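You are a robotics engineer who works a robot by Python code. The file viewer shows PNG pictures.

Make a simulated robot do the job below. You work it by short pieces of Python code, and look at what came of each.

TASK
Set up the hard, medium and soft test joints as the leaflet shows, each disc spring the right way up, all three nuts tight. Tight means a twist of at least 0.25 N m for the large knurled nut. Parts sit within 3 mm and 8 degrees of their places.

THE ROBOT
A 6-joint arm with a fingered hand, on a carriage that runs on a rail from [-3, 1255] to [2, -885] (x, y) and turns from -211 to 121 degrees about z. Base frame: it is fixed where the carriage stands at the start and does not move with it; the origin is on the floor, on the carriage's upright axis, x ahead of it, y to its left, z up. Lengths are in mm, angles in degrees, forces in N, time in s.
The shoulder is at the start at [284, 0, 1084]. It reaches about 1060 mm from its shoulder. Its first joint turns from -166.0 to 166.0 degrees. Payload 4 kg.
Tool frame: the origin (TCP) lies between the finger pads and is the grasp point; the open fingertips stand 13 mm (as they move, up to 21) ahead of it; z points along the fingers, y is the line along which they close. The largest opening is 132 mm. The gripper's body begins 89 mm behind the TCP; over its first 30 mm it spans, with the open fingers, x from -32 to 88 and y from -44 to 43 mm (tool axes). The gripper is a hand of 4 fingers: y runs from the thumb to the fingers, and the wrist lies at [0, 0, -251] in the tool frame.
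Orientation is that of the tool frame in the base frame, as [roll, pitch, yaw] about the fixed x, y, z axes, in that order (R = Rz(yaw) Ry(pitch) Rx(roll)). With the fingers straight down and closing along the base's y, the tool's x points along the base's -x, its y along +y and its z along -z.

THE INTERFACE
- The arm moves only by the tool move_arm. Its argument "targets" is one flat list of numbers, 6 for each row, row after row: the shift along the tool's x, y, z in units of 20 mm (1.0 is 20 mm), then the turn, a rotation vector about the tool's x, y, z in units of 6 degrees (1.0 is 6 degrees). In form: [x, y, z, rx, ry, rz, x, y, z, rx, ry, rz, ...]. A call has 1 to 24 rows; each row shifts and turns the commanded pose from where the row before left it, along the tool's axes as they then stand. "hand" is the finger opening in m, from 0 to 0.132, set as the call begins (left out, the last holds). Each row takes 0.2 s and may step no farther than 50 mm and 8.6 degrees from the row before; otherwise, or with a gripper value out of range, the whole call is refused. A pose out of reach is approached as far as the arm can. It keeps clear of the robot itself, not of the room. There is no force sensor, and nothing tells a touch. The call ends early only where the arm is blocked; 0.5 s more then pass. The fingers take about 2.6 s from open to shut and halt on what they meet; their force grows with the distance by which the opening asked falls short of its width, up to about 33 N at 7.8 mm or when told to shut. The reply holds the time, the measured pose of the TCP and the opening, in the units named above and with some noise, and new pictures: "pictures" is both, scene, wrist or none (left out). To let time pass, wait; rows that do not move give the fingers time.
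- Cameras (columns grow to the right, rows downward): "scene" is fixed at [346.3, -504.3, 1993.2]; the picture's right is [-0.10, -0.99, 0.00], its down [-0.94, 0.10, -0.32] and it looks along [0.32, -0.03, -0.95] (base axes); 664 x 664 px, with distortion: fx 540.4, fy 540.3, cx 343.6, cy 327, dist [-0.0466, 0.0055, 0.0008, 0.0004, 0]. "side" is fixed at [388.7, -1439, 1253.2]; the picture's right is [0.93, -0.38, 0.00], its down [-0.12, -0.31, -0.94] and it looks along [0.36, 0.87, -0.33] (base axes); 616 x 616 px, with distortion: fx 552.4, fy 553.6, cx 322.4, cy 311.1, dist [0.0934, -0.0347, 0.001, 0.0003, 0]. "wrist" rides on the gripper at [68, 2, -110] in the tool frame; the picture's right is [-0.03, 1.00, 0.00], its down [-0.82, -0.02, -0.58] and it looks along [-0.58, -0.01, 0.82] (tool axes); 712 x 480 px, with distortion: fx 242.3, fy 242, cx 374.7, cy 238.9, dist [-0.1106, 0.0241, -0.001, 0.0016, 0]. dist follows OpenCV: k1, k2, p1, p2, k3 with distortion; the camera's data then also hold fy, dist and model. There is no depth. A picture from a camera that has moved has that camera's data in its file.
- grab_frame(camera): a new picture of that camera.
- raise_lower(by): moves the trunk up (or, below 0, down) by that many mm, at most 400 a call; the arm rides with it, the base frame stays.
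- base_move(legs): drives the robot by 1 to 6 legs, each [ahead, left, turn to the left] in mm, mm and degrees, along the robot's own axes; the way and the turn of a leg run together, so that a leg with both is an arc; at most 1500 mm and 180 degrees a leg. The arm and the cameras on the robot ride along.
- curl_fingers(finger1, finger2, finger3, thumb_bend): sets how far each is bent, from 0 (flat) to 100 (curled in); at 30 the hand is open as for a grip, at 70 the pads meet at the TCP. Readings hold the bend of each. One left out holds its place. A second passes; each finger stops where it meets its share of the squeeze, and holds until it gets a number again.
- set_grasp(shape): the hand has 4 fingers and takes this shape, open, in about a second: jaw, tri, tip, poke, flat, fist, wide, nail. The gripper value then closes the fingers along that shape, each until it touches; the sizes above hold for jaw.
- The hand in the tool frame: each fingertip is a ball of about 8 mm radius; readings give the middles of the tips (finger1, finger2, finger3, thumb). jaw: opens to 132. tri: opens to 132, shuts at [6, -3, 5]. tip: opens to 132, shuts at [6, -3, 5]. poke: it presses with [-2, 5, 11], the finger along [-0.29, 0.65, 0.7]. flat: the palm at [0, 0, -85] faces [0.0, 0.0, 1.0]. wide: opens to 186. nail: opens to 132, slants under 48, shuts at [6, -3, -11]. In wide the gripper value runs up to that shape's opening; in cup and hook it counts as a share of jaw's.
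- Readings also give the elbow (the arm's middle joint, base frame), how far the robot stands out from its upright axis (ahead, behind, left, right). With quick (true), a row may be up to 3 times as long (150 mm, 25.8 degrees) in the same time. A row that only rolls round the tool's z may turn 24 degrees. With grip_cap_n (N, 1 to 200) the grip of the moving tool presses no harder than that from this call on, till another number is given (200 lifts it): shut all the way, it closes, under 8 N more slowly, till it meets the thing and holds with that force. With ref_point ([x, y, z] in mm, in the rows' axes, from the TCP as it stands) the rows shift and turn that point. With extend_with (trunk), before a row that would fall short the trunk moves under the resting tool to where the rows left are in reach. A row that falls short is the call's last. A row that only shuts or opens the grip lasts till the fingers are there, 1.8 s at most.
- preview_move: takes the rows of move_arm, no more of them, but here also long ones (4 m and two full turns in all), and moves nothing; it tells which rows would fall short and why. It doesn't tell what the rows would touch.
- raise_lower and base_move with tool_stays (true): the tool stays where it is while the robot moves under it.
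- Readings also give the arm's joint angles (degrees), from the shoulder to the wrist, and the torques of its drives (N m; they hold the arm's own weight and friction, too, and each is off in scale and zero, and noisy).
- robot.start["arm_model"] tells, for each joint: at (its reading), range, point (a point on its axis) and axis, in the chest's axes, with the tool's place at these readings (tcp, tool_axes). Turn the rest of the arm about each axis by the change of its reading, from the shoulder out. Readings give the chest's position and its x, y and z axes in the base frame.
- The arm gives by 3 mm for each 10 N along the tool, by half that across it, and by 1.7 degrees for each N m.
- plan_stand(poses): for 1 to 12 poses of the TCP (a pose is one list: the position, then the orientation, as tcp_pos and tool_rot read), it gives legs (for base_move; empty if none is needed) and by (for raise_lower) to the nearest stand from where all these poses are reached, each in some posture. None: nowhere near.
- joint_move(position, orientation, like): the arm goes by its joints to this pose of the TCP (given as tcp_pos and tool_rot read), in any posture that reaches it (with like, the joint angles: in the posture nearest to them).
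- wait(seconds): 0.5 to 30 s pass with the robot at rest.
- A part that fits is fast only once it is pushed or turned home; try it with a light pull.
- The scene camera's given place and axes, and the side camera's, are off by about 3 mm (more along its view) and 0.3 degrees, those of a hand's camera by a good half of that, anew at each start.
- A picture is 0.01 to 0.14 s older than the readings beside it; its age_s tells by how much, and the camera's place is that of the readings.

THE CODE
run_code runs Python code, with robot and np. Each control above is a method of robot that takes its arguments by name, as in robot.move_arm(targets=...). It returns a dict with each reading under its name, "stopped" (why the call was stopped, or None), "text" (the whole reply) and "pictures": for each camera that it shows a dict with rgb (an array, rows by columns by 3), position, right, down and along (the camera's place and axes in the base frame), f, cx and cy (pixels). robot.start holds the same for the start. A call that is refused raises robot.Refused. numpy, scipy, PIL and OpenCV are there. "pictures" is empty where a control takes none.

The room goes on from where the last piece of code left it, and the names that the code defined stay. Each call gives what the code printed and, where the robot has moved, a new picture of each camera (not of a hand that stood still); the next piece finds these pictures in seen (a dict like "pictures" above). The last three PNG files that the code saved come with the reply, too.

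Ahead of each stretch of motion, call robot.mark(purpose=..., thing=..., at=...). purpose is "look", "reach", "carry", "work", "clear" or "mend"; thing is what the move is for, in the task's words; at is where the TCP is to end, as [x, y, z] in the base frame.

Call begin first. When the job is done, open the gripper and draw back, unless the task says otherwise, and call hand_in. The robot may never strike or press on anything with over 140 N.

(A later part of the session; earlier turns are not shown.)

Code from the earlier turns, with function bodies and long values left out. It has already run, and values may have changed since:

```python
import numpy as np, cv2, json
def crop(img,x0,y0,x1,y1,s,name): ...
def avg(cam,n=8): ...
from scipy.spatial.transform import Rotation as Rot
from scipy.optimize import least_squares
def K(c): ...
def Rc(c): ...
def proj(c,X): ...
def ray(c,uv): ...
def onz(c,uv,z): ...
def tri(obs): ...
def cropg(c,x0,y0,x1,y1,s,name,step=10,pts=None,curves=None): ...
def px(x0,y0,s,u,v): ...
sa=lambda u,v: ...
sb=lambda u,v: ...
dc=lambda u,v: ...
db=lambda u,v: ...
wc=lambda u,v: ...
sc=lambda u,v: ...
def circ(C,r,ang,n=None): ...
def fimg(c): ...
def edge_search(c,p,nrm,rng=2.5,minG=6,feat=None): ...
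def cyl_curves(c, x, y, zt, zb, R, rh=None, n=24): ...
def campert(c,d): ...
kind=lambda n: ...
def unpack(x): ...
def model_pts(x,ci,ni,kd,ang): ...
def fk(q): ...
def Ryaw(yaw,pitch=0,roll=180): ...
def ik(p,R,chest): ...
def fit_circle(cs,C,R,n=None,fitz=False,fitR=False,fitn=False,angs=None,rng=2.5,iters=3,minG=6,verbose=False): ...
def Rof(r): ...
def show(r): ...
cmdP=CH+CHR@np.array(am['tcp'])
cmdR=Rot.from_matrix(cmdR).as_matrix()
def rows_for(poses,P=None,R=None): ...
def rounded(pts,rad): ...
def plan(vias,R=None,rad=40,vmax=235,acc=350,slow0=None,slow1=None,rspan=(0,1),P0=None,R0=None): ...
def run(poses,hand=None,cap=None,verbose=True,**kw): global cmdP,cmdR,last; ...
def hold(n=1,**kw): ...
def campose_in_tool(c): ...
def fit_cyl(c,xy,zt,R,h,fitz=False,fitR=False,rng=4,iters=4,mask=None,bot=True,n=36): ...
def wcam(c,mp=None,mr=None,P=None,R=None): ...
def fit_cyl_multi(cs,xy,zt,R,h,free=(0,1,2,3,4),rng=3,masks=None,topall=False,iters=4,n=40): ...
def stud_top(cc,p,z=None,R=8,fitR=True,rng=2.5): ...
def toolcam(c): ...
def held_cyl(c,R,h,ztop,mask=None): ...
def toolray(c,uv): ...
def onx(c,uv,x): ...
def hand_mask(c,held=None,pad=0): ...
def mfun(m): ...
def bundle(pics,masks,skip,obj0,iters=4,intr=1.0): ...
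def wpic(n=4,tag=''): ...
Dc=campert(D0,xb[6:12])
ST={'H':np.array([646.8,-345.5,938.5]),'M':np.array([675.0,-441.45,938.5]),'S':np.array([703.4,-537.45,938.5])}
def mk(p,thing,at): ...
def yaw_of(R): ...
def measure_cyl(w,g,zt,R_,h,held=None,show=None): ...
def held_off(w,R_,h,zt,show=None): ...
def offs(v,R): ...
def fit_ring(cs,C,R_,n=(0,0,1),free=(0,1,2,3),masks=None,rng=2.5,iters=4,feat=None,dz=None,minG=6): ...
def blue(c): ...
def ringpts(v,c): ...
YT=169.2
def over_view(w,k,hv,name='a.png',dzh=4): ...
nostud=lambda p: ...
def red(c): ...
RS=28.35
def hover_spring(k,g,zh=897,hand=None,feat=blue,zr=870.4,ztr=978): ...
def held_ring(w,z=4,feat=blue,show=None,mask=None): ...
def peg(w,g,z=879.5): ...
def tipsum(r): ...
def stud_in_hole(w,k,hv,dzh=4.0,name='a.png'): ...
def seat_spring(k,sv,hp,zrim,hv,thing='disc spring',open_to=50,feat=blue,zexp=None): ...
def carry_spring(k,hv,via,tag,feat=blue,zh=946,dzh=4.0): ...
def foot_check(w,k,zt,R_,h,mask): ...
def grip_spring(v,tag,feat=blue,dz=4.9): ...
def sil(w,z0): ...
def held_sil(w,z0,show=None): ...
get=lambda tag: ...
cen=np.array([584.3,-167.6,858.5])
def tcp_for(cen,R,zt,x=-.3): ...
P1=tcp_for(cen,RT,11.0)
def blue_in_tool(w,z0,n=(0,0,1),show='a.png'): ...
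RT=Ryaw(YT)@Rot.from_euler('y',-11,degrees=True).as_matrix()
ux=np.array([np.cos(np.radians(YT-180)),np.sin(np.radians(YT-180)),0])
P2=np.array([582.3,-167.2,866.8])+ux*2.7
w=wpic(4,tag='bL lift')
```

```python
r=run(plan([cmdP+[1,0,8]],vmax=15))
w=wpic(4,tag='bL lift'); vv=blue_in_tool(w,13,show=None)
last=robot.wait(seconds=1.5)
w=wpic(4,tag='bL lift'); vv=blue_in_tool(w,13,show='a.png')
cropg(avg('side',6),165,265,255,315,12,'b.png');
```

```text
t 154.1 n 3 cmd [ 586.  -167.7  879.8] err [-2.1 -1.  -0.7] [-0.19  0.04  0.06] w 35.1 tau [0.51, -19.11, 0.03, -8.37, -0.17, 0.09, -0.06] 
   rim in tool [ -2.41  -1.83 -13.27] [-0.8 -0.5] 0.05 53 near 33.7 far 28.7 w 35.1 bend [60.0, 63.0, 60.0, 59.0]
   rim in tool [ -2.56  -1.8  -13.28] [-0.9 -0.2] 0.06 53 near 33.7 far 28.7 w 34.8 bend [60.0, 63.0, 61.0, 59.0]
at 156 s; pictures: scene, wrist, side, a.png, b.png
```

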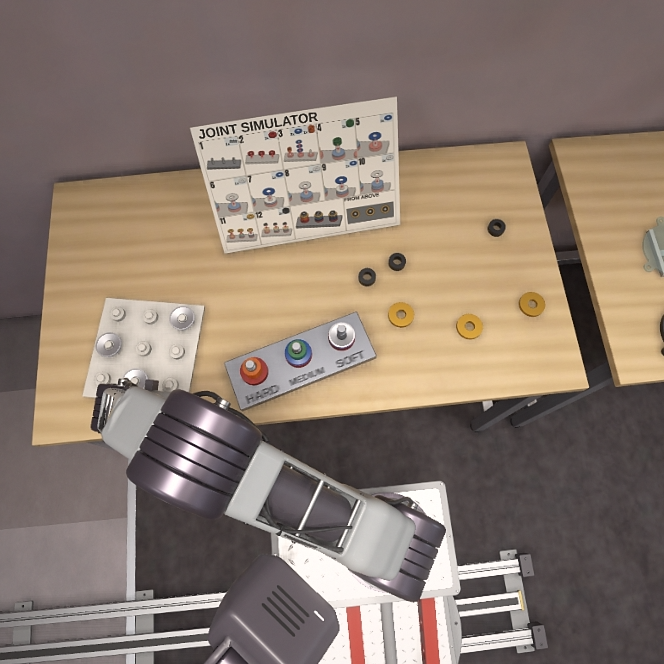

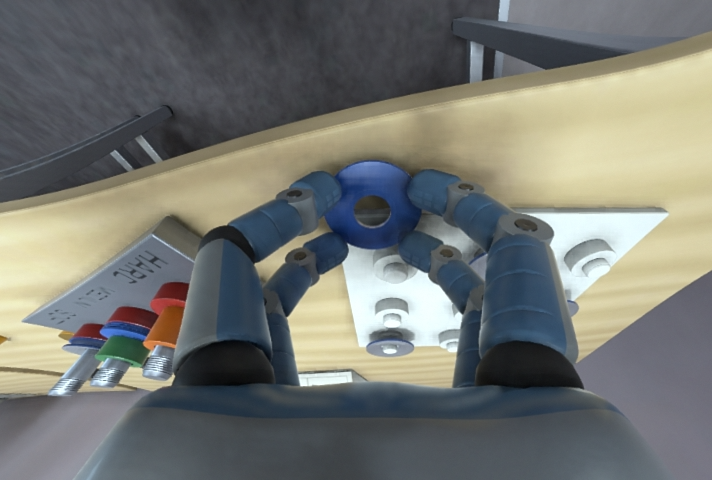

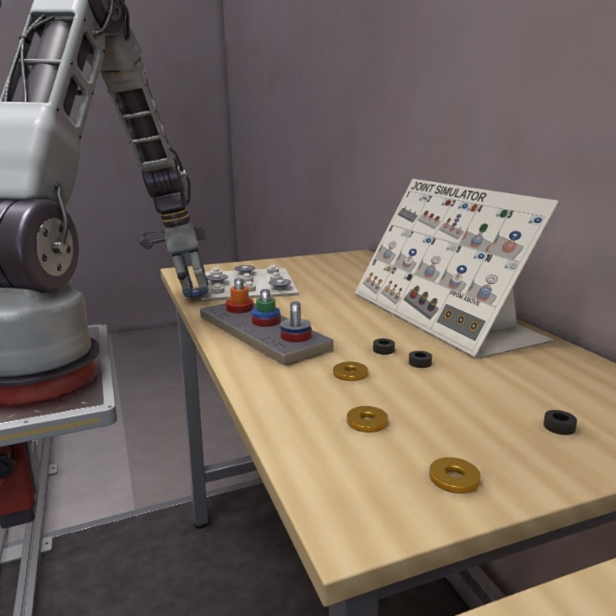

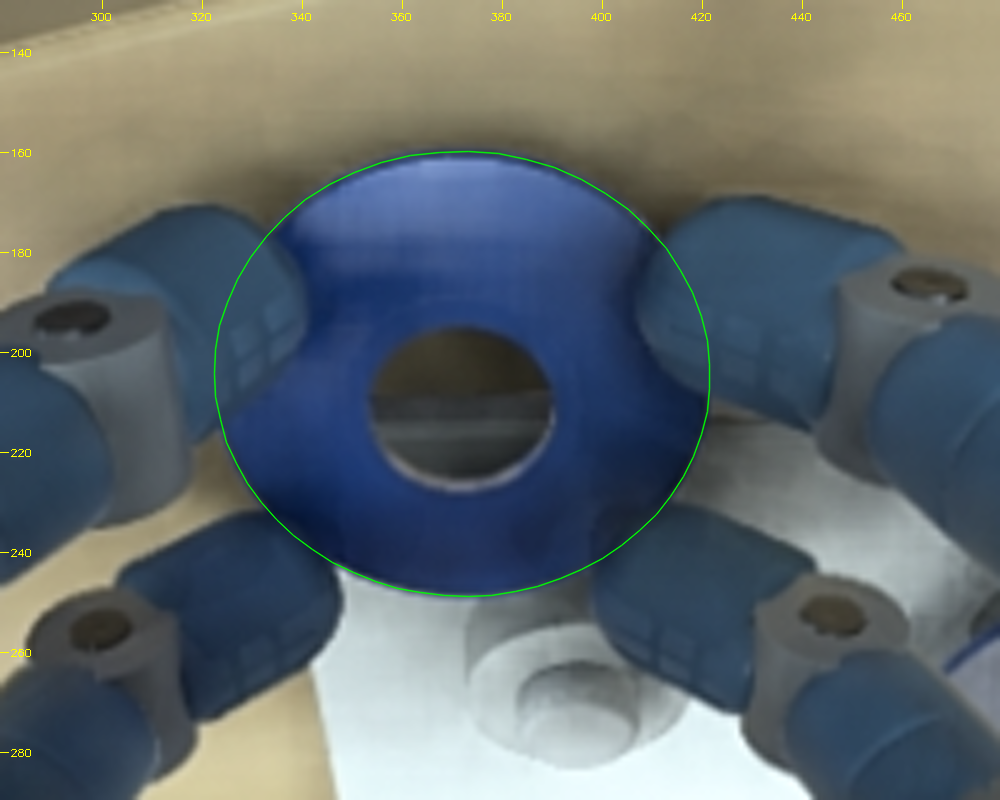

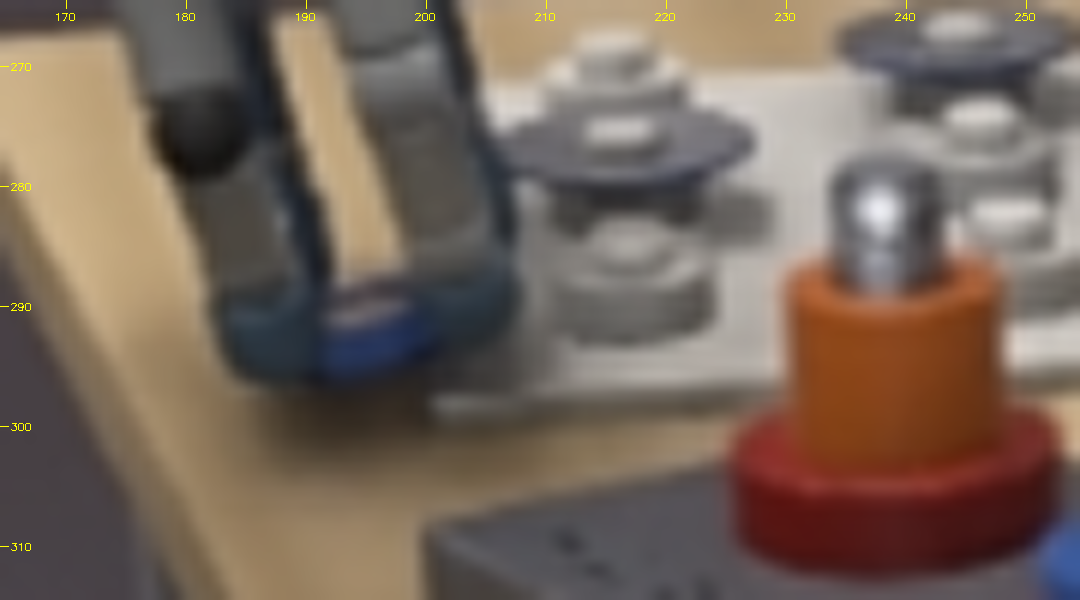

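```python
r=run(plan([[594,-170,899],[705,-240,899],[745,-330,895],[780,-490,893]],Ryaw(180),rad=[14,50,40],vmax=130,acc=130,slow0=(6,25),rspan=(.08,.7)))
w=wpic(4,tag='bL carry'); vv=blue_in_tool(w,13,show='a.png')
```

```text
t 160.1 n 21 cmd [ 780. -490.  893.] err [-0.1 -0.6 -1.9] [-0.2  0.1 -0.1] w 34.8 tau [-0.07, -19.38, 0.18, -8.22, -0.13, 0.04, -0.06] 
   rim in tool [ -2.51  -1.82 -13.47] [-1.4 -0.8] 0.04 53 near 33.7 far 28.5 w 34.8 bend [60.0, 63.0, 61.0, 59.0]
at 160 s; pictures: scene, wrist, side, a.png
```

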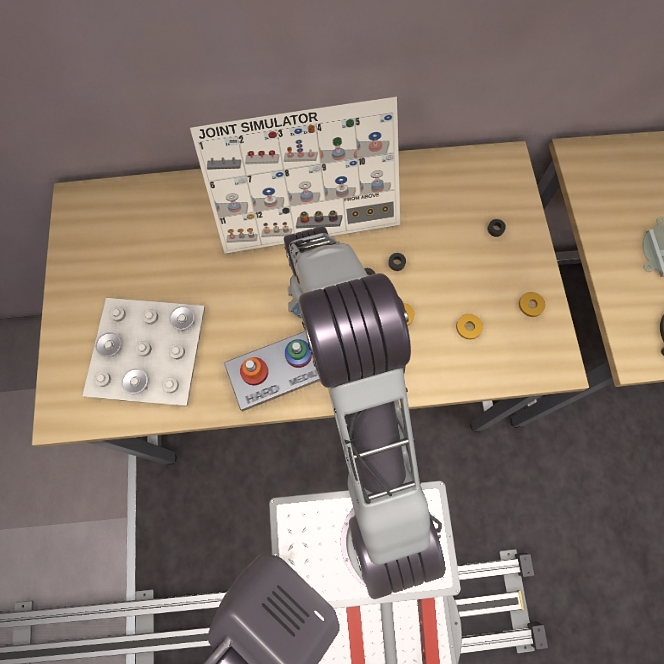

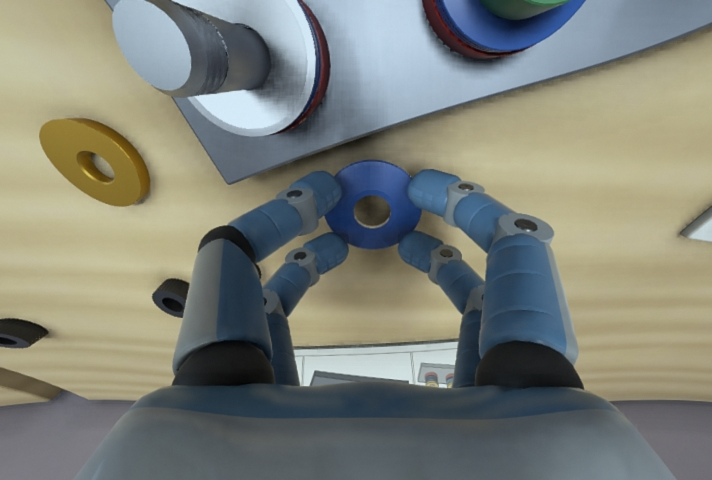

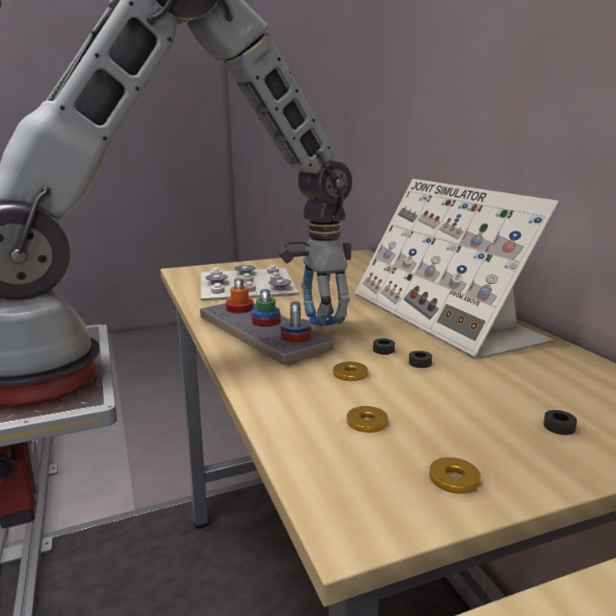

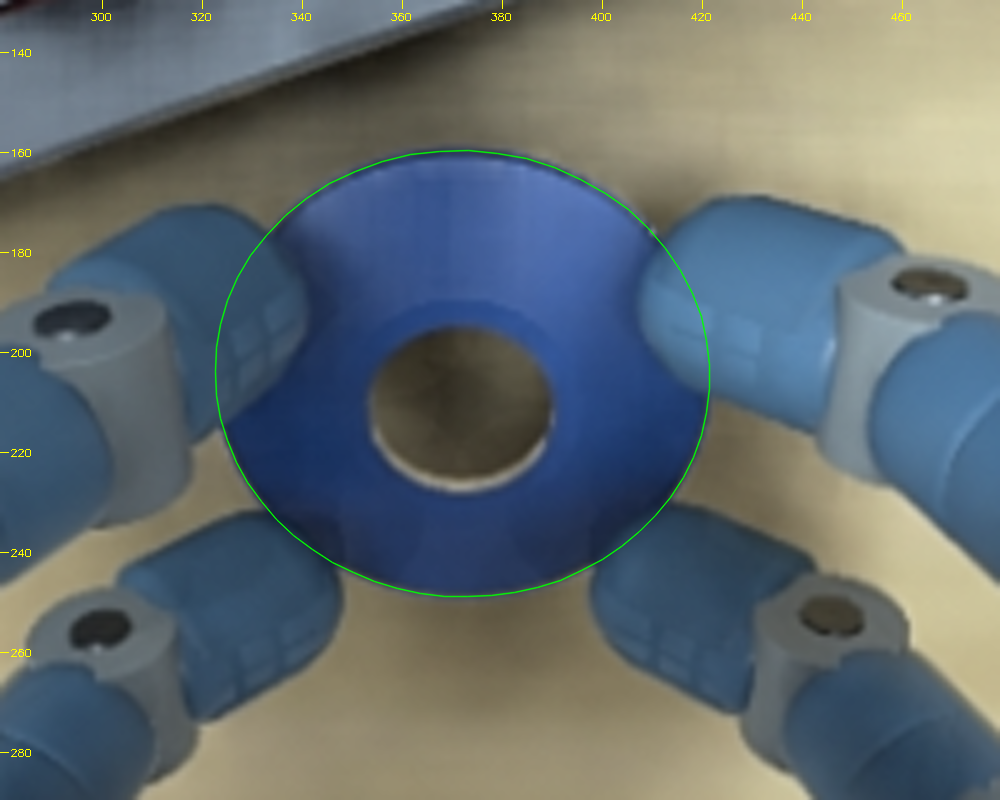

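```python
ST['S'][:2]=[703.2,-538.2]
t2=ST['S'][:2]-offs(vv[:3],cmdR)[:2]
r=run(plan([[765,-500,970],[*t2,970],[*t2,954.5]],rad=[40,15],vmax=110,acc=130)); print(tipsum(r))
w=wpic(tag='bL over S'); hv=blue_in_tool(w,13.4,show=None)
sv,hp=stud_in_hole(w,'S',hv,4.0)
print('M',stud_top(wcam(w),ST['M'])[0].round(2))
```

```text
t 162.6 n 11 cmd [ 705.7 -536.4  954.5] err [-0.4 -0.3 -2.6] [-0.2  0.  -0.1] w 34.8 tau [0.72, -14.31, 0.02, -9.03, -0.03, 0.08, -0.11] 
near 33.7 far 28.5 w 34.8 bend [60.0, 63.0, 61.0, 59.0]
   rim in tool [ -2.52  -1.89 -13.75] [-1.7 -0.8] 0.05 55 near 33.7 far 28.5 w 34.8 bend [60.0, 63.0, 61.0, 59.0]
stud through hole [ 703.19 -538.3 ] 0.16 56 hole at [ 703.07 -538.33  944.75]
M [ 674.92 -441.63  938.5     8.07    0.      0.  ]
at 163 s; pictures: scene, wrist, side, a.png
```

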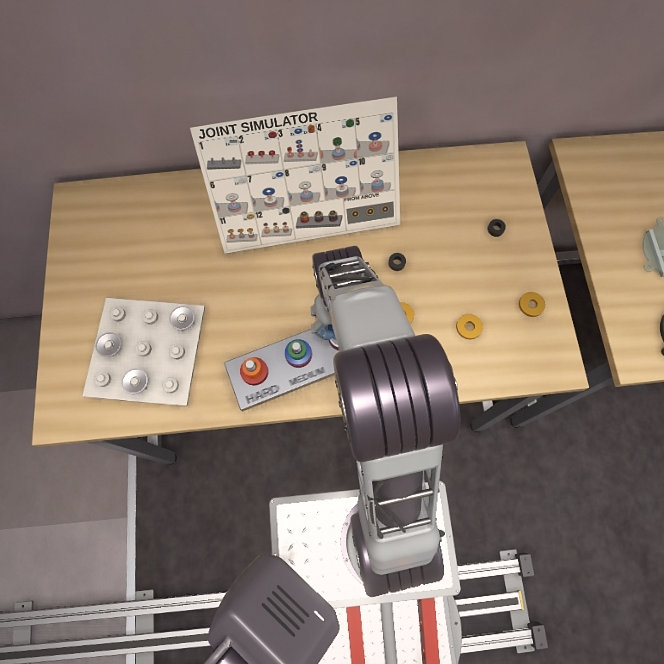

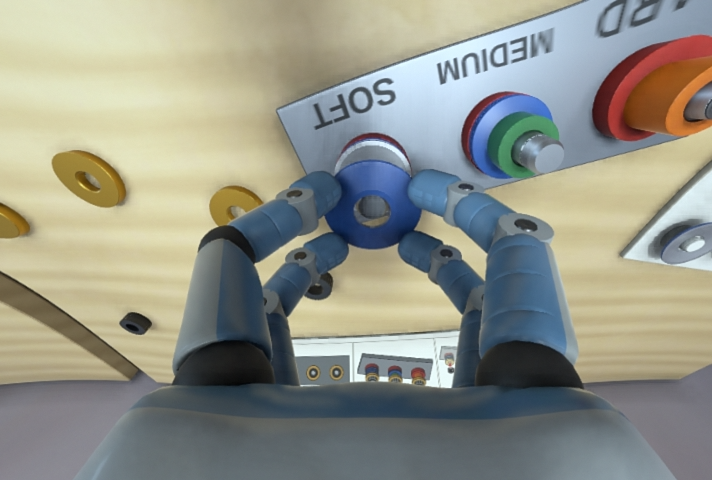

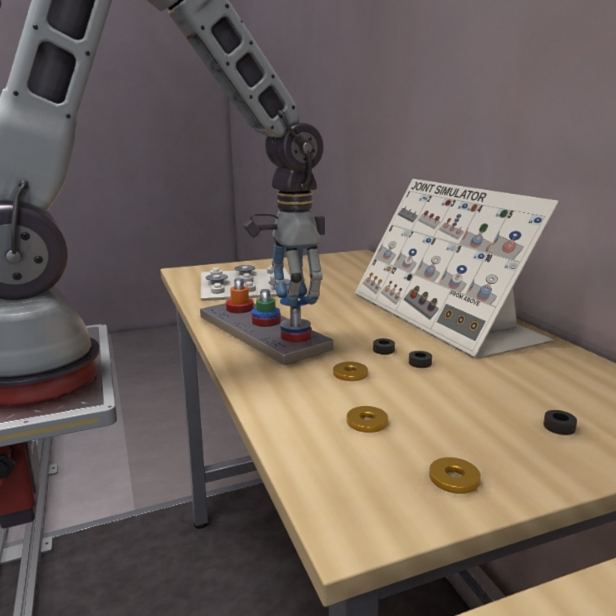

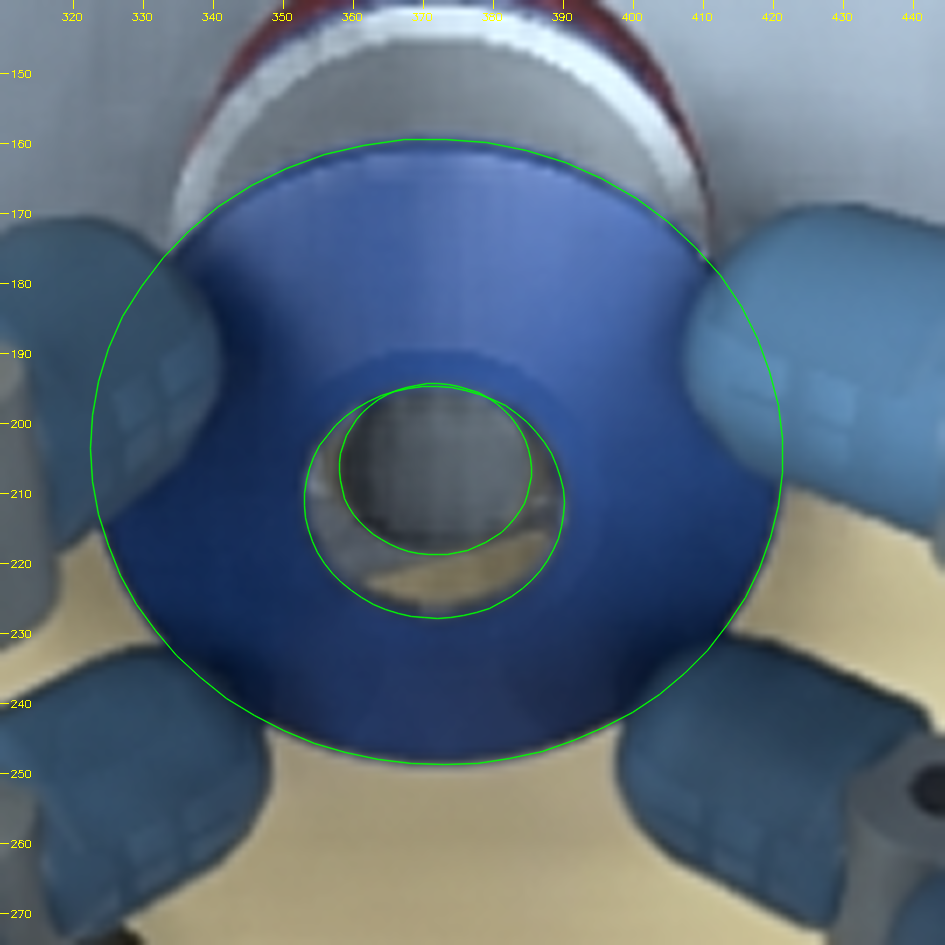

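```python
w=seat_spring('S',sv,hp,902.8,hv,zexp=900.8,open_to=54)
def hover_silver(k,g,ztr=980,yaw=YT):
    mk('reach','disc spring',[*g,879])
    run(plan([[*cmdP[:2],ztr],[*g,ztr-8],[*g,901]],Ryaw(yaw),rad=[38,65],rspan=(.2,.85)))
    w=wpic(tag=k+' hover'); cw=wcam(w); m=mfun(hand_mask(w,pad=-1))
    v,e,n_,O=fit_ring([cw],[*g,875],28,free=(0,1),masks=[m],rng=4)
    v,e,n_,O=fit_ring([cw],v[:3],28,free=(0,1,2),masks=[m],rng=2);print(k,v[:3].round(2),round(e,2),'shift',(v[:2]-g).round(1))
    cropg(w,290,130,470,290,5,'a.png',curves=[ringpts(v,cw)],step=20)
    return v,w
v,w=hover_silver('s02',np.array([785.0,-191.6]))
```

```text
t 164.2 n 6 cmd [ 705.8 -536.4  916.5] err [-0.1 -0.6 -0.6] [-0.2  0.  -0.1] w 34.7 tau [0.24, -14.53, -0.11, -6.06, 0.01, 0.66, -0.06] 
near 33.7 far 28.5 w 34.7 bend [60.0, 63.0, 61.0, 59.0]
held ring [-5.87  0.83 -5.17] 0.32 | with tilt [-8.27  0.8   3.89] [  3.3 -11.9] 0.16 n 24 w 34.7
t 165.2 n 1 cmd [ 705.8 -536.4  916.5] err [-0.5 -1.5 -0.6] [-0.2  0.1 -0.1] w 53.8 tau [0.28, -15.09, -0.04, -7.9, 0.01, 0.17, -0.06] 
seated rim [ 704.07 -538.11  900.4 ] 0.06
t 168.2 n 13 cmd [ 785.  -191.6  901. ] err [-1.1  0.2  0.4] [-0.2   0.04  0.1 ] w 53.5 tau [1.1, -23.58, -0.08, -9.84, 0.03, 0.03, -0.18] 
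s02 [ 785.68 -192.39  875.95] 0.11 shift [ 0.7 -0.8]
at 168 s; pictures: scene, wrist, side, b.png, a.png
```

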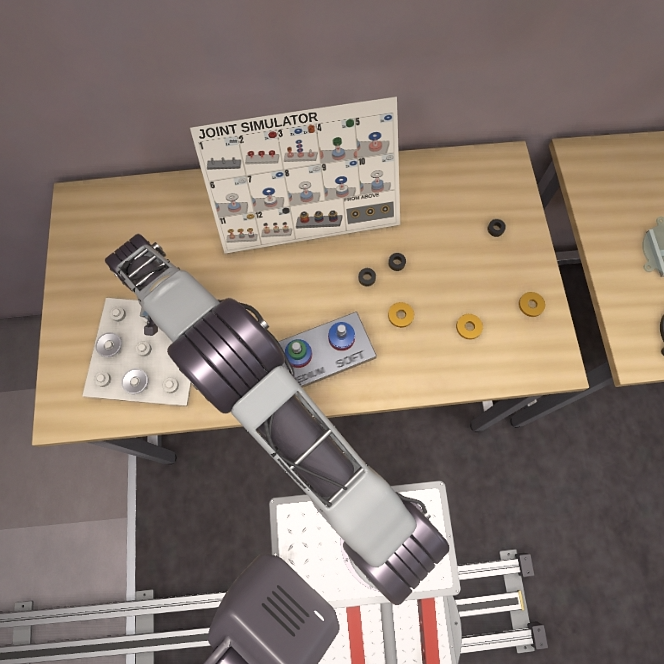

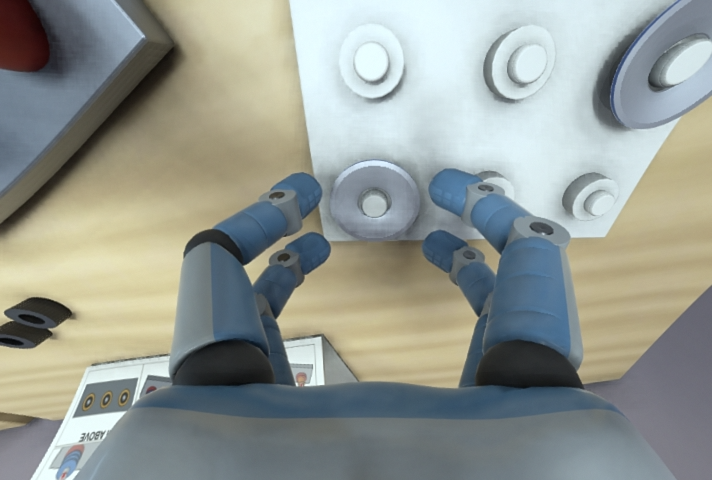

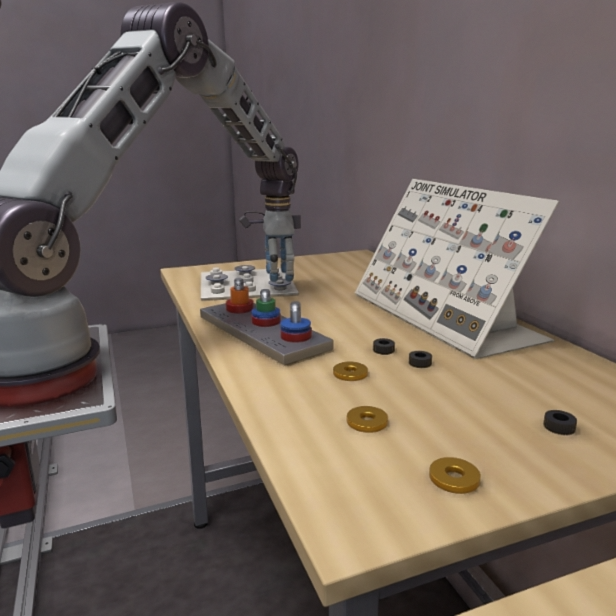

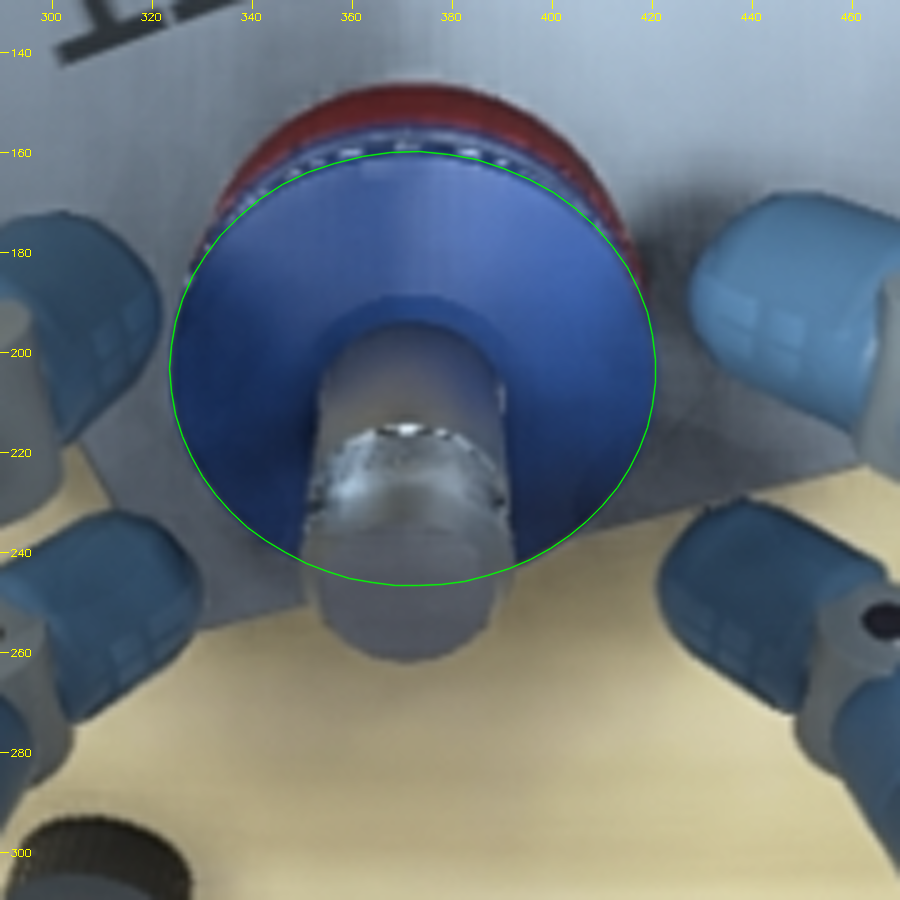

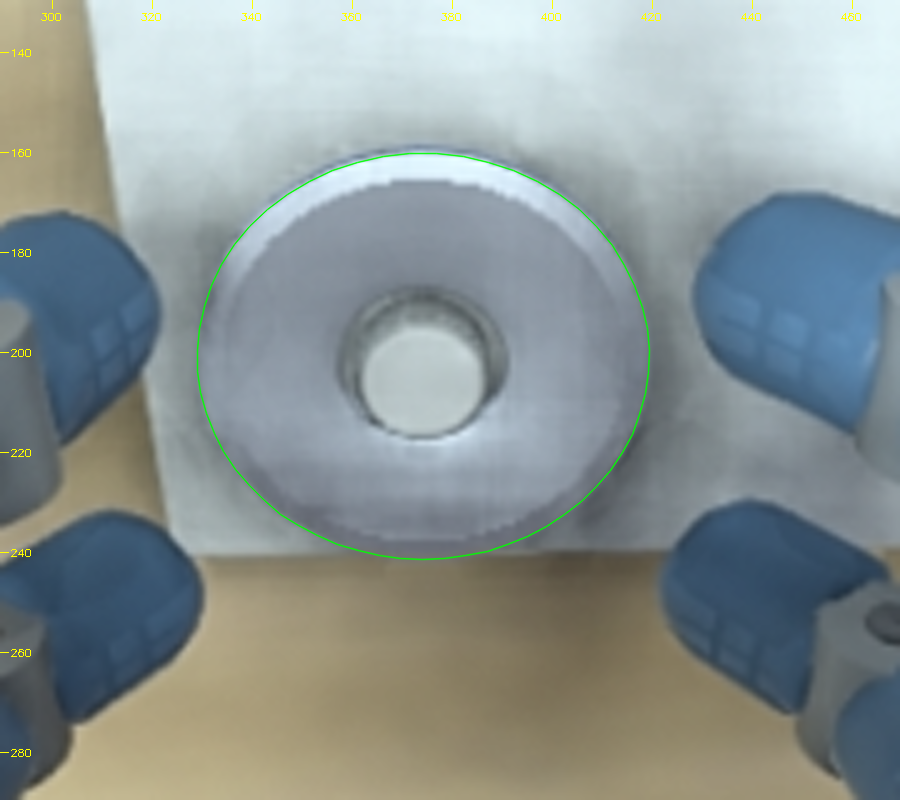

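```python
def grip_silver(v,tag,dz=4.0):
    p=v[:2]-offs(np.array([.5,.1,0]),cmdR)[:2]
    r=run(plan([[*p,v[2]+dz+13],[*p,v[2]+dz]],rad=6,vmax=55))
    r=hold(1,hand=38.5,cap=3); print(tipsum(r))
    w=wpic(3,tag=tag+' grip'); hv=held_sil(w,dz,show='c.png')
    assert 39.5<r['gripper_width']<44.5 and abs(hv[2]+dz)<1.8 and np.abs(np.degrees(hv[4:])).max()<3.5
    return hv
def carry_silver(k,hv,via,tag,R=None):
    R=cmdR if R is None else R
    t2=ST[k][:2]-offs(hv[:3],R)[:2]
    mk('carry','disc spring',[*t2,915])
    r=run(plan([[*cmdP[:2],906]]+via+[[*t2,968],[*t2,950.5]],R,rad=[16]+[60]*(len(via)-1)+[40,16],vmax=180,acc=230,slow0=(9,22),rspan=(.1,.8))); print(tipsum(r))
    w=wpic(tag=tag+' over '+k); hv=held_sil(w,-hv[2])
    sv,hp=stud_in_hole(w,k,hv,-3.0); return hv,sv,hp
hv=grip_silver(v,'s02')
hv,sv,hp=carry_silver('S',hv,[[780,-370,906],[750,-480,968]],'s02',Ryaw(180))
```

```text
t 169.3 n 3 cmd [ 785.2 -192.4  879.9] err [-0.8  0.2 -1.2] [-0.18  0.14  0.1 ] w 53.5 tau [0.6, -24.68, -0.25, -10.51, 0.0, 0.09, -0.05] 
t 170.3 n 1 cmd [ 785.2 -192.4  879.9] err [-0.7  0.3 -1.1] [-0.18  0.14  0.1 ] w 42.8 tau [0.39, -23.88, -0.06, -10.36, 0.0, 0.07, -0.09] 
near 40.4 far 42.3 w 42.8 bend [58.0, 57.0, 57.0, 57.0]
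held silver [ 0.9  -0.04 -4.05] 0.16 | tilt [ 0.38 -0.12 -2.98] [ 1.1 -0.3] 0.07 52 hole [ 0.12 -0.83 -5.98 10.18] w 42.8
t 174.2 n 17 cmd [ 702.8 -538.1  950.5] err [-0.6  0.3 -1.3] [ 0.   0.2 -0.3] w 42.8 tau [0.14, -14.79, 0.03, -8.33, -0.12, 0.03, -0.06] 
near 40.7 far 42.3 w 42.8 bend [58.0, 57.0, 57.0, 57.0]
held silver [ 0.76 -0.1  -3.86] 0.15 | tilt [ 0.47 -0.14 -3.26] [ 0.7 -0.4] 0.08 60 hole [ 0.61 -0.1  -6.26 10.42] w 42.8
stud through hole [ 703.62 -538.38] 0.23 48 hole at [ 703.25 -538.19  944.24]
at 174 s; pictures: scene, wrist, side, c.png, a.png
```

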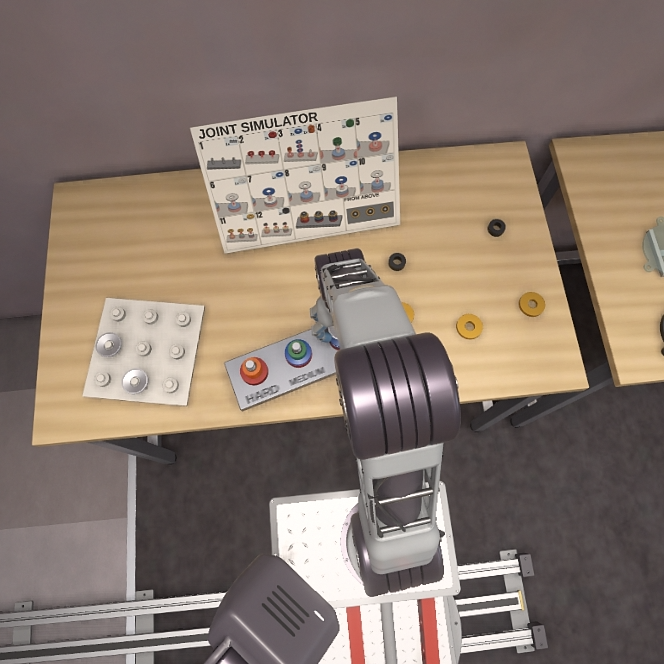

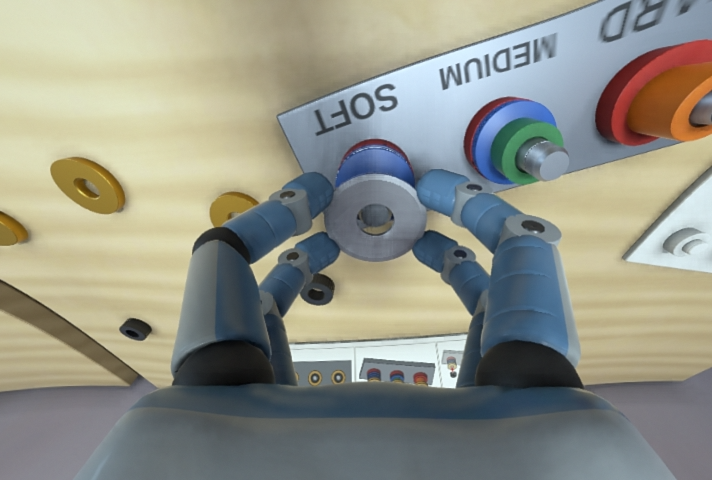

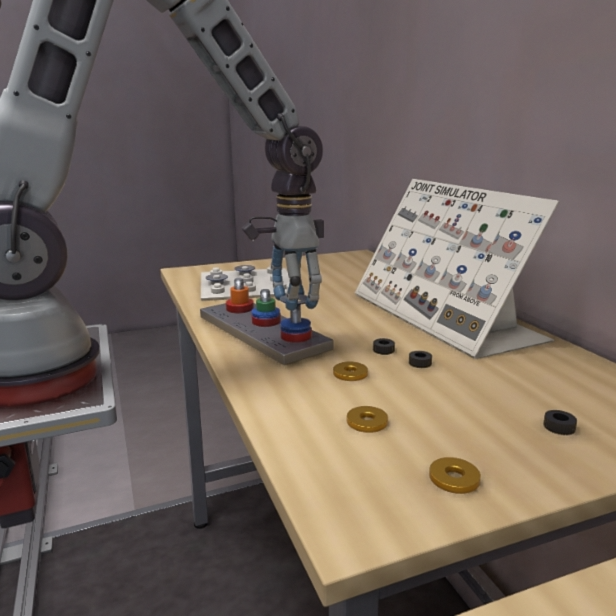

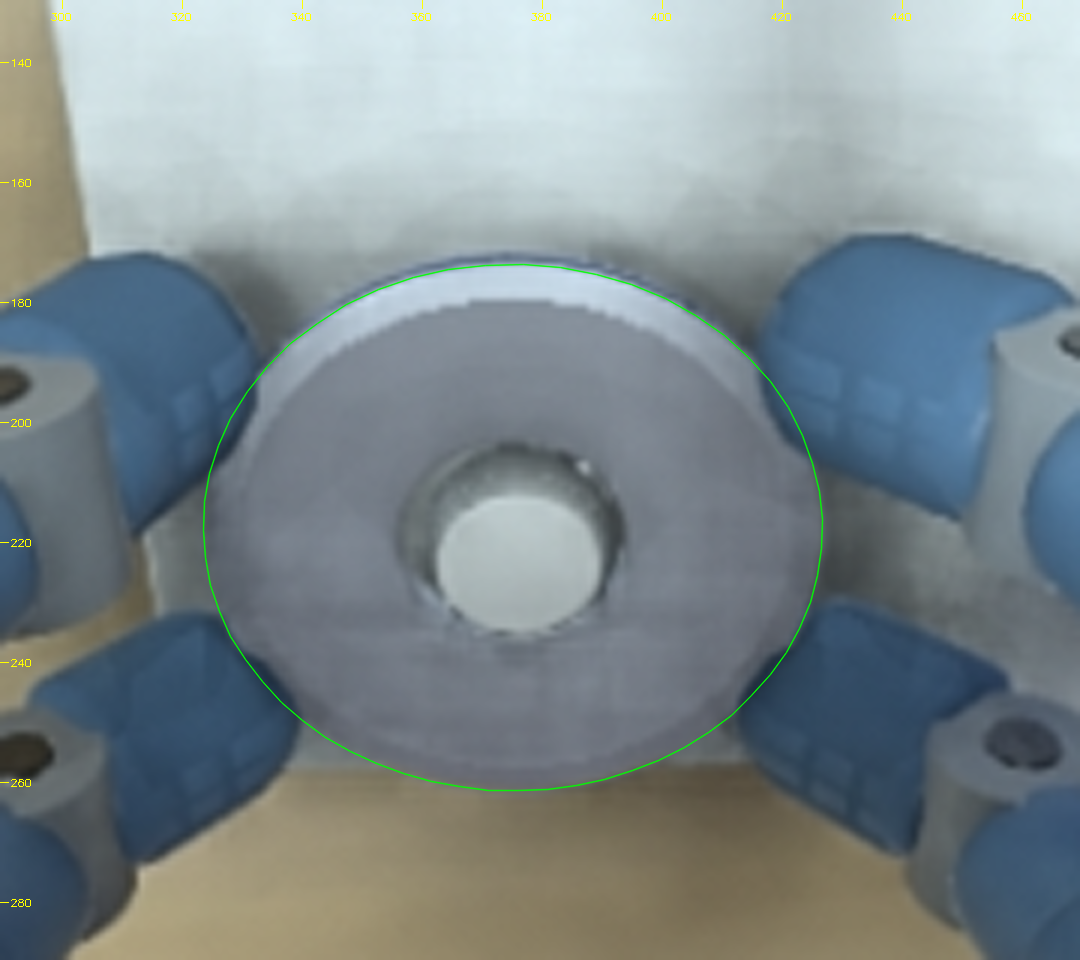

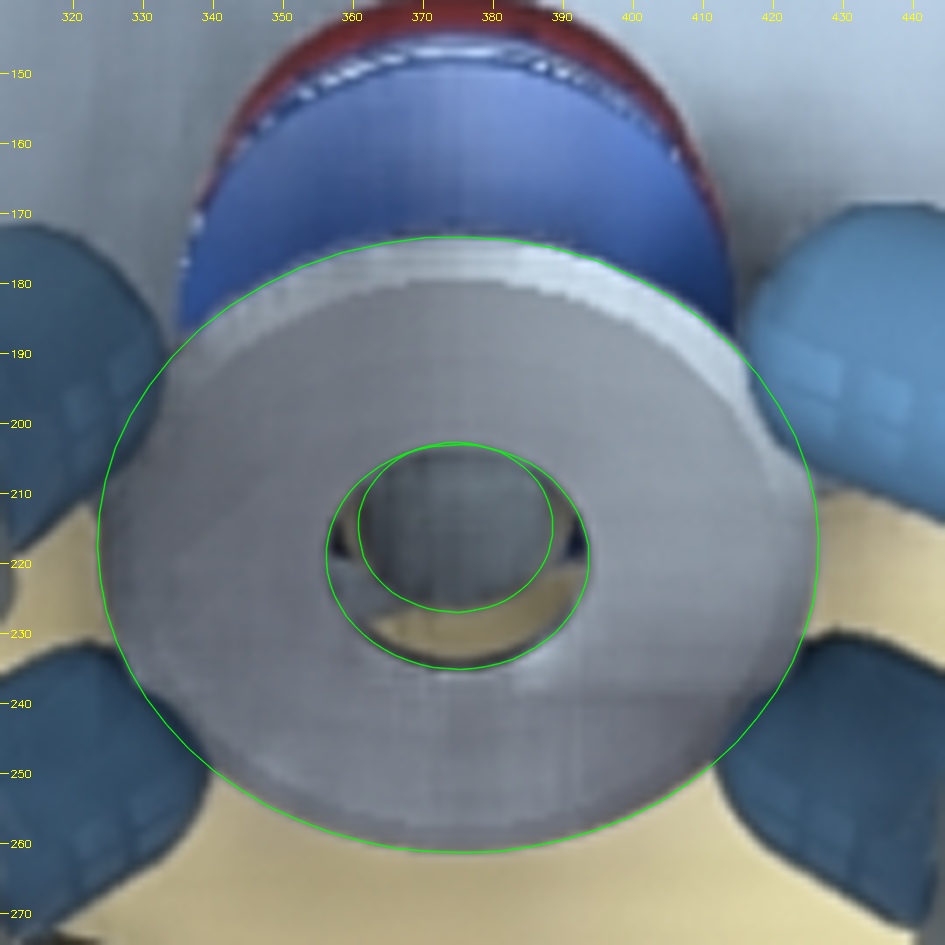

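```python
def seat_silver(k,sv,hp,zrim,hv,zexp,open_to=52):
    t2=cmdP[:2]+(sv[:2]-hp[:2]); zt=zrim-hv[2]
    r=run(plan([[*t2,cmdP[2]-1.5],[*t2,zt]],rad=1,vmax=60,slow0=(12,20))); print(tipsum(r))
    mk('clear','disc spring',[*t2,965])
    r=hold(1,hand=open_to)
    w=wpic(tag='released '+k); cw=wcam(w); mm=mfun(hand_mask(w))
    v,e,n_,O=fit_ring([cw],[*ST[k][:2],zexp],28,free=(0,1,2),masks=[lambda p:nostud(p)&mm(p)]);print('seated rim',v[:3].round(2),round(e,2))
    cropg(w,290,130,470,310,5,'b.png',curves=[ringpts(v,cw)],step=20); return w
w=seat_silver('S',sv,hp,911.8,hv,910.3)
print(last['text'])
```

```text
t 175.9 n 6 cmd [ 703.2 -538.3  915.1] err [-1.3  0.1 -0.9] [ 0.   0.2 -0.3] w 42.7 tau [0.13, -14.75, 0.07, -8.01, -0.09, 0.17, -0.08] 
near 41.8 far 42.3 w 42.7 bend [58.0, 57.0, 57.0, 57.0]
t 177.1 n 1 cmd [ 703.2 -538.3  915.1] err [-1.2 -0.  -0.7] [ 0.   0.2 -0.3] w 51.4 tau [0.39, -15.13, -0.18, -7.63, -0.01, 0.11, -0.09] 
seated rim [ 703.71 -538.01  908.28] 0.09
time: 177.1
tcp_pos: [702.0, -538.3, 914.4]
tool_rot: [180.0, -0.2, 179.7]
gripper_width: 51.4
shape: jaw
bend: [55.0, 55.0, 55.0, 54.0]
fingertips: [[18.4, 33.2, 4.9], [-18.0, 34.4, 5.3], [-18.3, -33.6, 4.8], [18.8, -32.9, 5.0]]
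joint angles: [-6.0, 21.0, 0.0, 127.4, 0.2, 31.8, -84.0]
joint torques: [0.39, -15.13, -0.18, -7.63, -0.01, 0.11, -0.09]
elbow: [474.6, -562.0, 1466.6]
joints allow a turn about the tool's z of: [250.0, -90.0]
trunk travel left (down, up): [-400.0, 228.0]
robot x, y, heading: [-1.9, -583.6, -0.4]
stands out: [756.0, 300.0, 2067.0, 535.0]
chest position: [285.8, -581.1, 1084.8]
chest axes: [[1.0, -0.0037, 0.0], [0.0037, 1.0, 0.0], [0.0, 0.0, 1.0]]
at 177 s; pictures: scene, wrist, side, b.png
```

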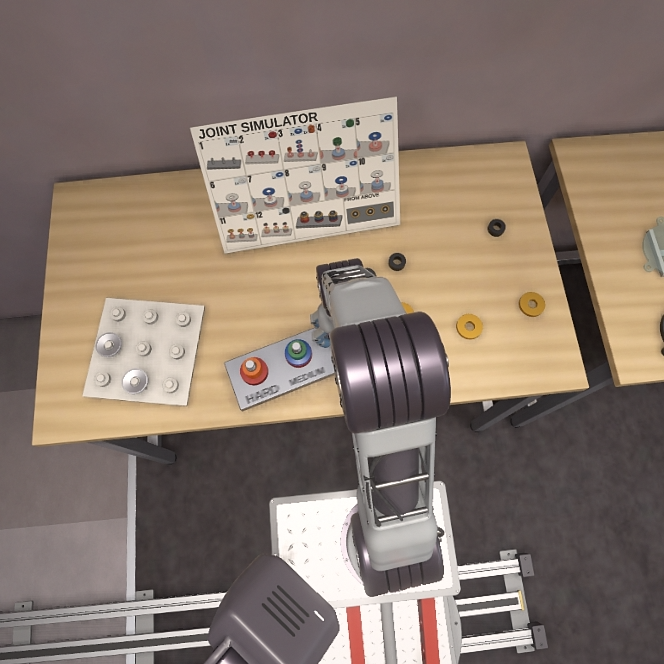

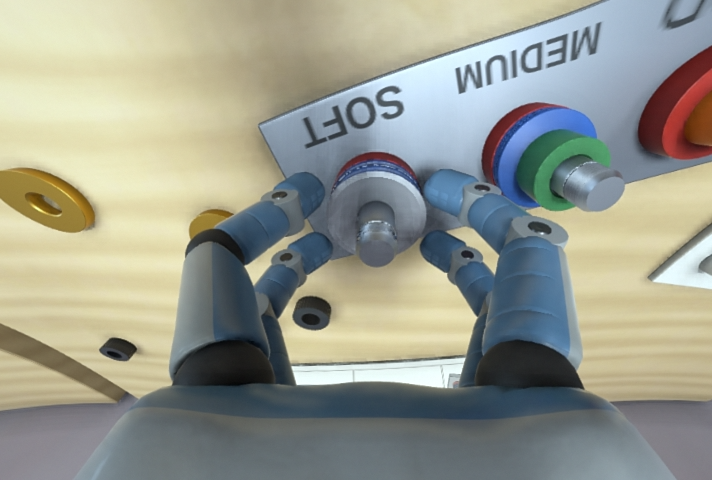

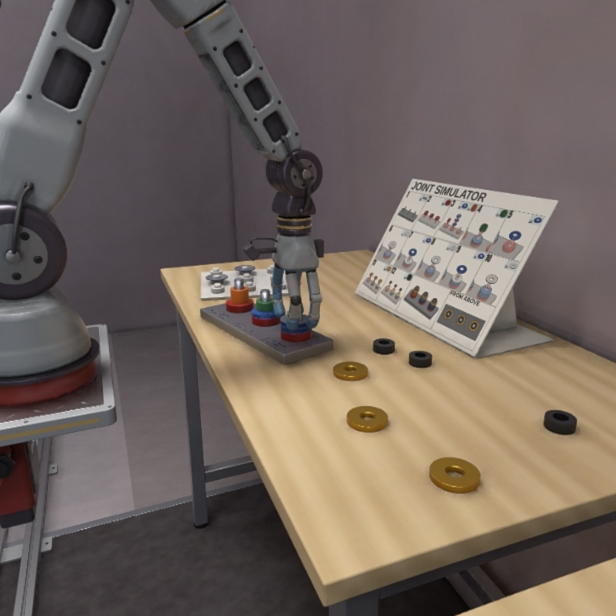

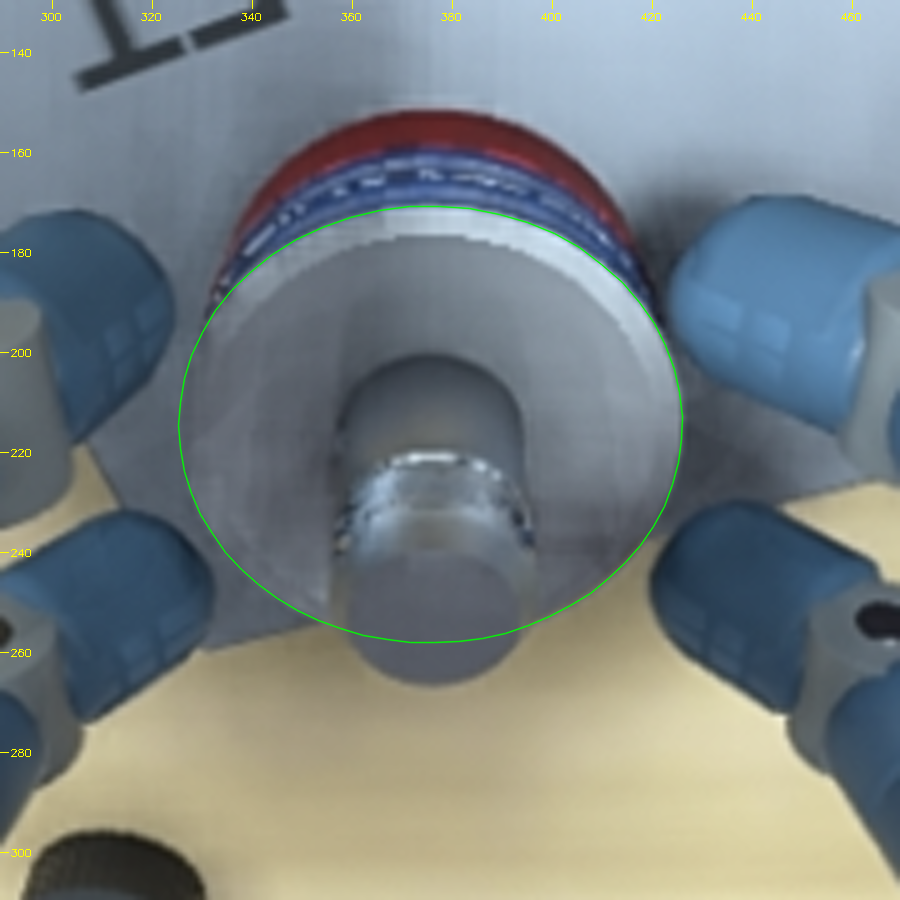

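```python
Ry=lambda d:Rot.from_euler('y',d,degrees=True).as_matrix()
CH=np.array([285.8,-581.1,1084.8]); CHR=Rot.from_euler('z',-0.21,degrees=True).as_matrix()
def ikq(p,R,q0):
    d=CHR.T@(np.array(p)-CH); Rl=CHR.T@R
    def f(v):
        pp,RR=fk([v[0],v[1],0,v[2],v[3],v[4],v[5]]); return np.r_[pp-d,Rot.from_matrix(RR@Rl.T).as_rotvec()*300]
    s=least_squares(f,q0); return s.x,np.linalg.norm(s.fun)
def qpath(poses,q0=None,every=1):
    q=np.array([last['joint angles'][i] for i in(0,1,3,4,5,6)]) if q0 is None else q0; out=[]
    for i,(p,R) in enumerate(poses):
        qn,e=ikq(p,R,q); 
        if i%every==0 or i==len(poses)-1: print(i,np.round(p,0),qn.round(0),'dq',np.abs(qn-q).max().round(0),round(e,1))
        q=qn; out.append(q)
    return q
PIN=np.array([-18.6,0,4.6])
def pose_pin(X,yaw,pit):
    R=Ryaw(yaw)@Ry(pit); return (np.array(X,float)-R@PIN,R)
s21=np.array([652.,-90.3,874.8])
ps=[(np.array([703,-538,1000.]),Ryaw(180))]
for u in np.linspace(0,1,13)[1:]:
    ps.append(pose_pin(np.array([703,-538,1000.])*(1-u)+u*(s21+[0,0,60]),180-190.8*u,75*max(0,(u-.35)/.65)))
ps.append(pose_pin(s21,-10.8,75))
qA=qpath(ps)
print('A to B')
ps=[pose_pin(s21+[0,0,30],-10.8,75)]
for u in np.linspace(0,1,11)[1:]:
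    ps.append(pose_pin((s21+[0,0,45])*(1-u)+u*np.array([697,-252,900.]),-10.8+90*max(0,(u-.4)/.6),75-108*u))
qB=qpath(ps,qA)
# side block extents
for uv in((97,89),(98.5,106.5),(84,88),(41,100)):
    d=ray(Dc,uv)[0]; t=(-322-Dc['position'][1])/d[1]; print(uv,(Ryaw(180).T@(Dc['position']+t*d-[371,-322,1159])).round(0))
```

```text
0 [ 703. -538. 1000.] [ -6.  12. 123.   0.  45. -84.] dq 13.0 0.0
1 [ 681. -496.  999.] [-12.  10. 126.   0.  44. -62.] dq 22.0 0.0
2 [ 679. -454.  994.] [-18.  12. 125.   0.  43. -40.] dq 22.0 0.0
3 [ 678. -412.  988.] [-24.  14. 123.   0.  43. -19.] dq 21.0 0.0
4 [ 678. -372.  983.] [-28.  16. 120.   0.  43.   2.] dq 21.0 0.0
5 [ 679. -334.  980.] [-28.  18. 119.  11.  41.   9.] dq 11.0 0.0
6 [ 679. -298.  977.] [-29.  17. 122.  27.  33.  12.] dq 15.0 0.0
7 [ 679. -263.  974.] [-31.  16. 128.  50.  21.   7.] dq 24.0 0.0
8 [ 676. -230.  971.] [-38.  16. 134. 123.  11. -46.] dq 73.0 0.0
9 [ 672. -196.  968.] [ -49.   20.  137.  202.   24. -102.] dq 78.0 0.0
10 [ 667. -163.  964.] [ -62.   27.  133.  233.   42. -109.] dq 31.0 0.0
11 [ 660. -127.  959.] [ -72.   37.  122.  257.   59. -113.] dq 24.0 0.0
12 [652. -90. 954.] [ -77.   49.  104.  275.   75. -118.] dq 18.0 0.0
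13 [652. -90. 894.] [ -77.   55.  102.  273.   75. -113.] dq 7.0 0.0
A to B
0 [652. -90. 924.] [ -77.   52.  103.  274.   75. -115.] dq 4.0 0.0
1 [ 660. -107.  937.] [ -74.   45.  107.  278.   65. -121.] dq 10.0 0.0
2 [ 668. -124.  934.] [ -70.   40.  110.  283.   54. -128.] dq 10.0 0.0
3 [ 676. -141.  930.] [ -65.   36.  111.  292.   45. -139.] dq 11.0 0.0
4 [ 683. -157.  926.] [ -59.   33.  110.  306.   38. -156.] dq 17.0 0.0
5 [ 690. -170.  921.] [ -52.   31.  112.  325.   28. -192.] dq 36.0 0.0
6 [ 696. -182.  916.] [ -47.   32.  108.  351.   32. -236.] dq 43.0 0.0
7 [ 699. -193.  910.] [ -43.   36.  100.  360.   44. -261.] dq 25.0 0.0
8 [ 701. -205.  905.] [ -43.   41.   92.  359.   58. -276.] dq 14.0 0.0
9 [ 701. -219.  899.] [ -45.   46.   86.  352.   70. -286.] dq 11.0 0.0
10 [ 700. -234.  894.] [ -48.   50.   83.  343.   77. -293.] dq 9.0 0.0
(97, 89) [ -54.    0. -134.]
(98.5, 106.5) [ -52.    0. -106.]
(84, 88) [ -34.    0. -135.]
(41, 100) [  35.    0. -114.]
at 177 s; pictures: none, as the robot has not moved
```

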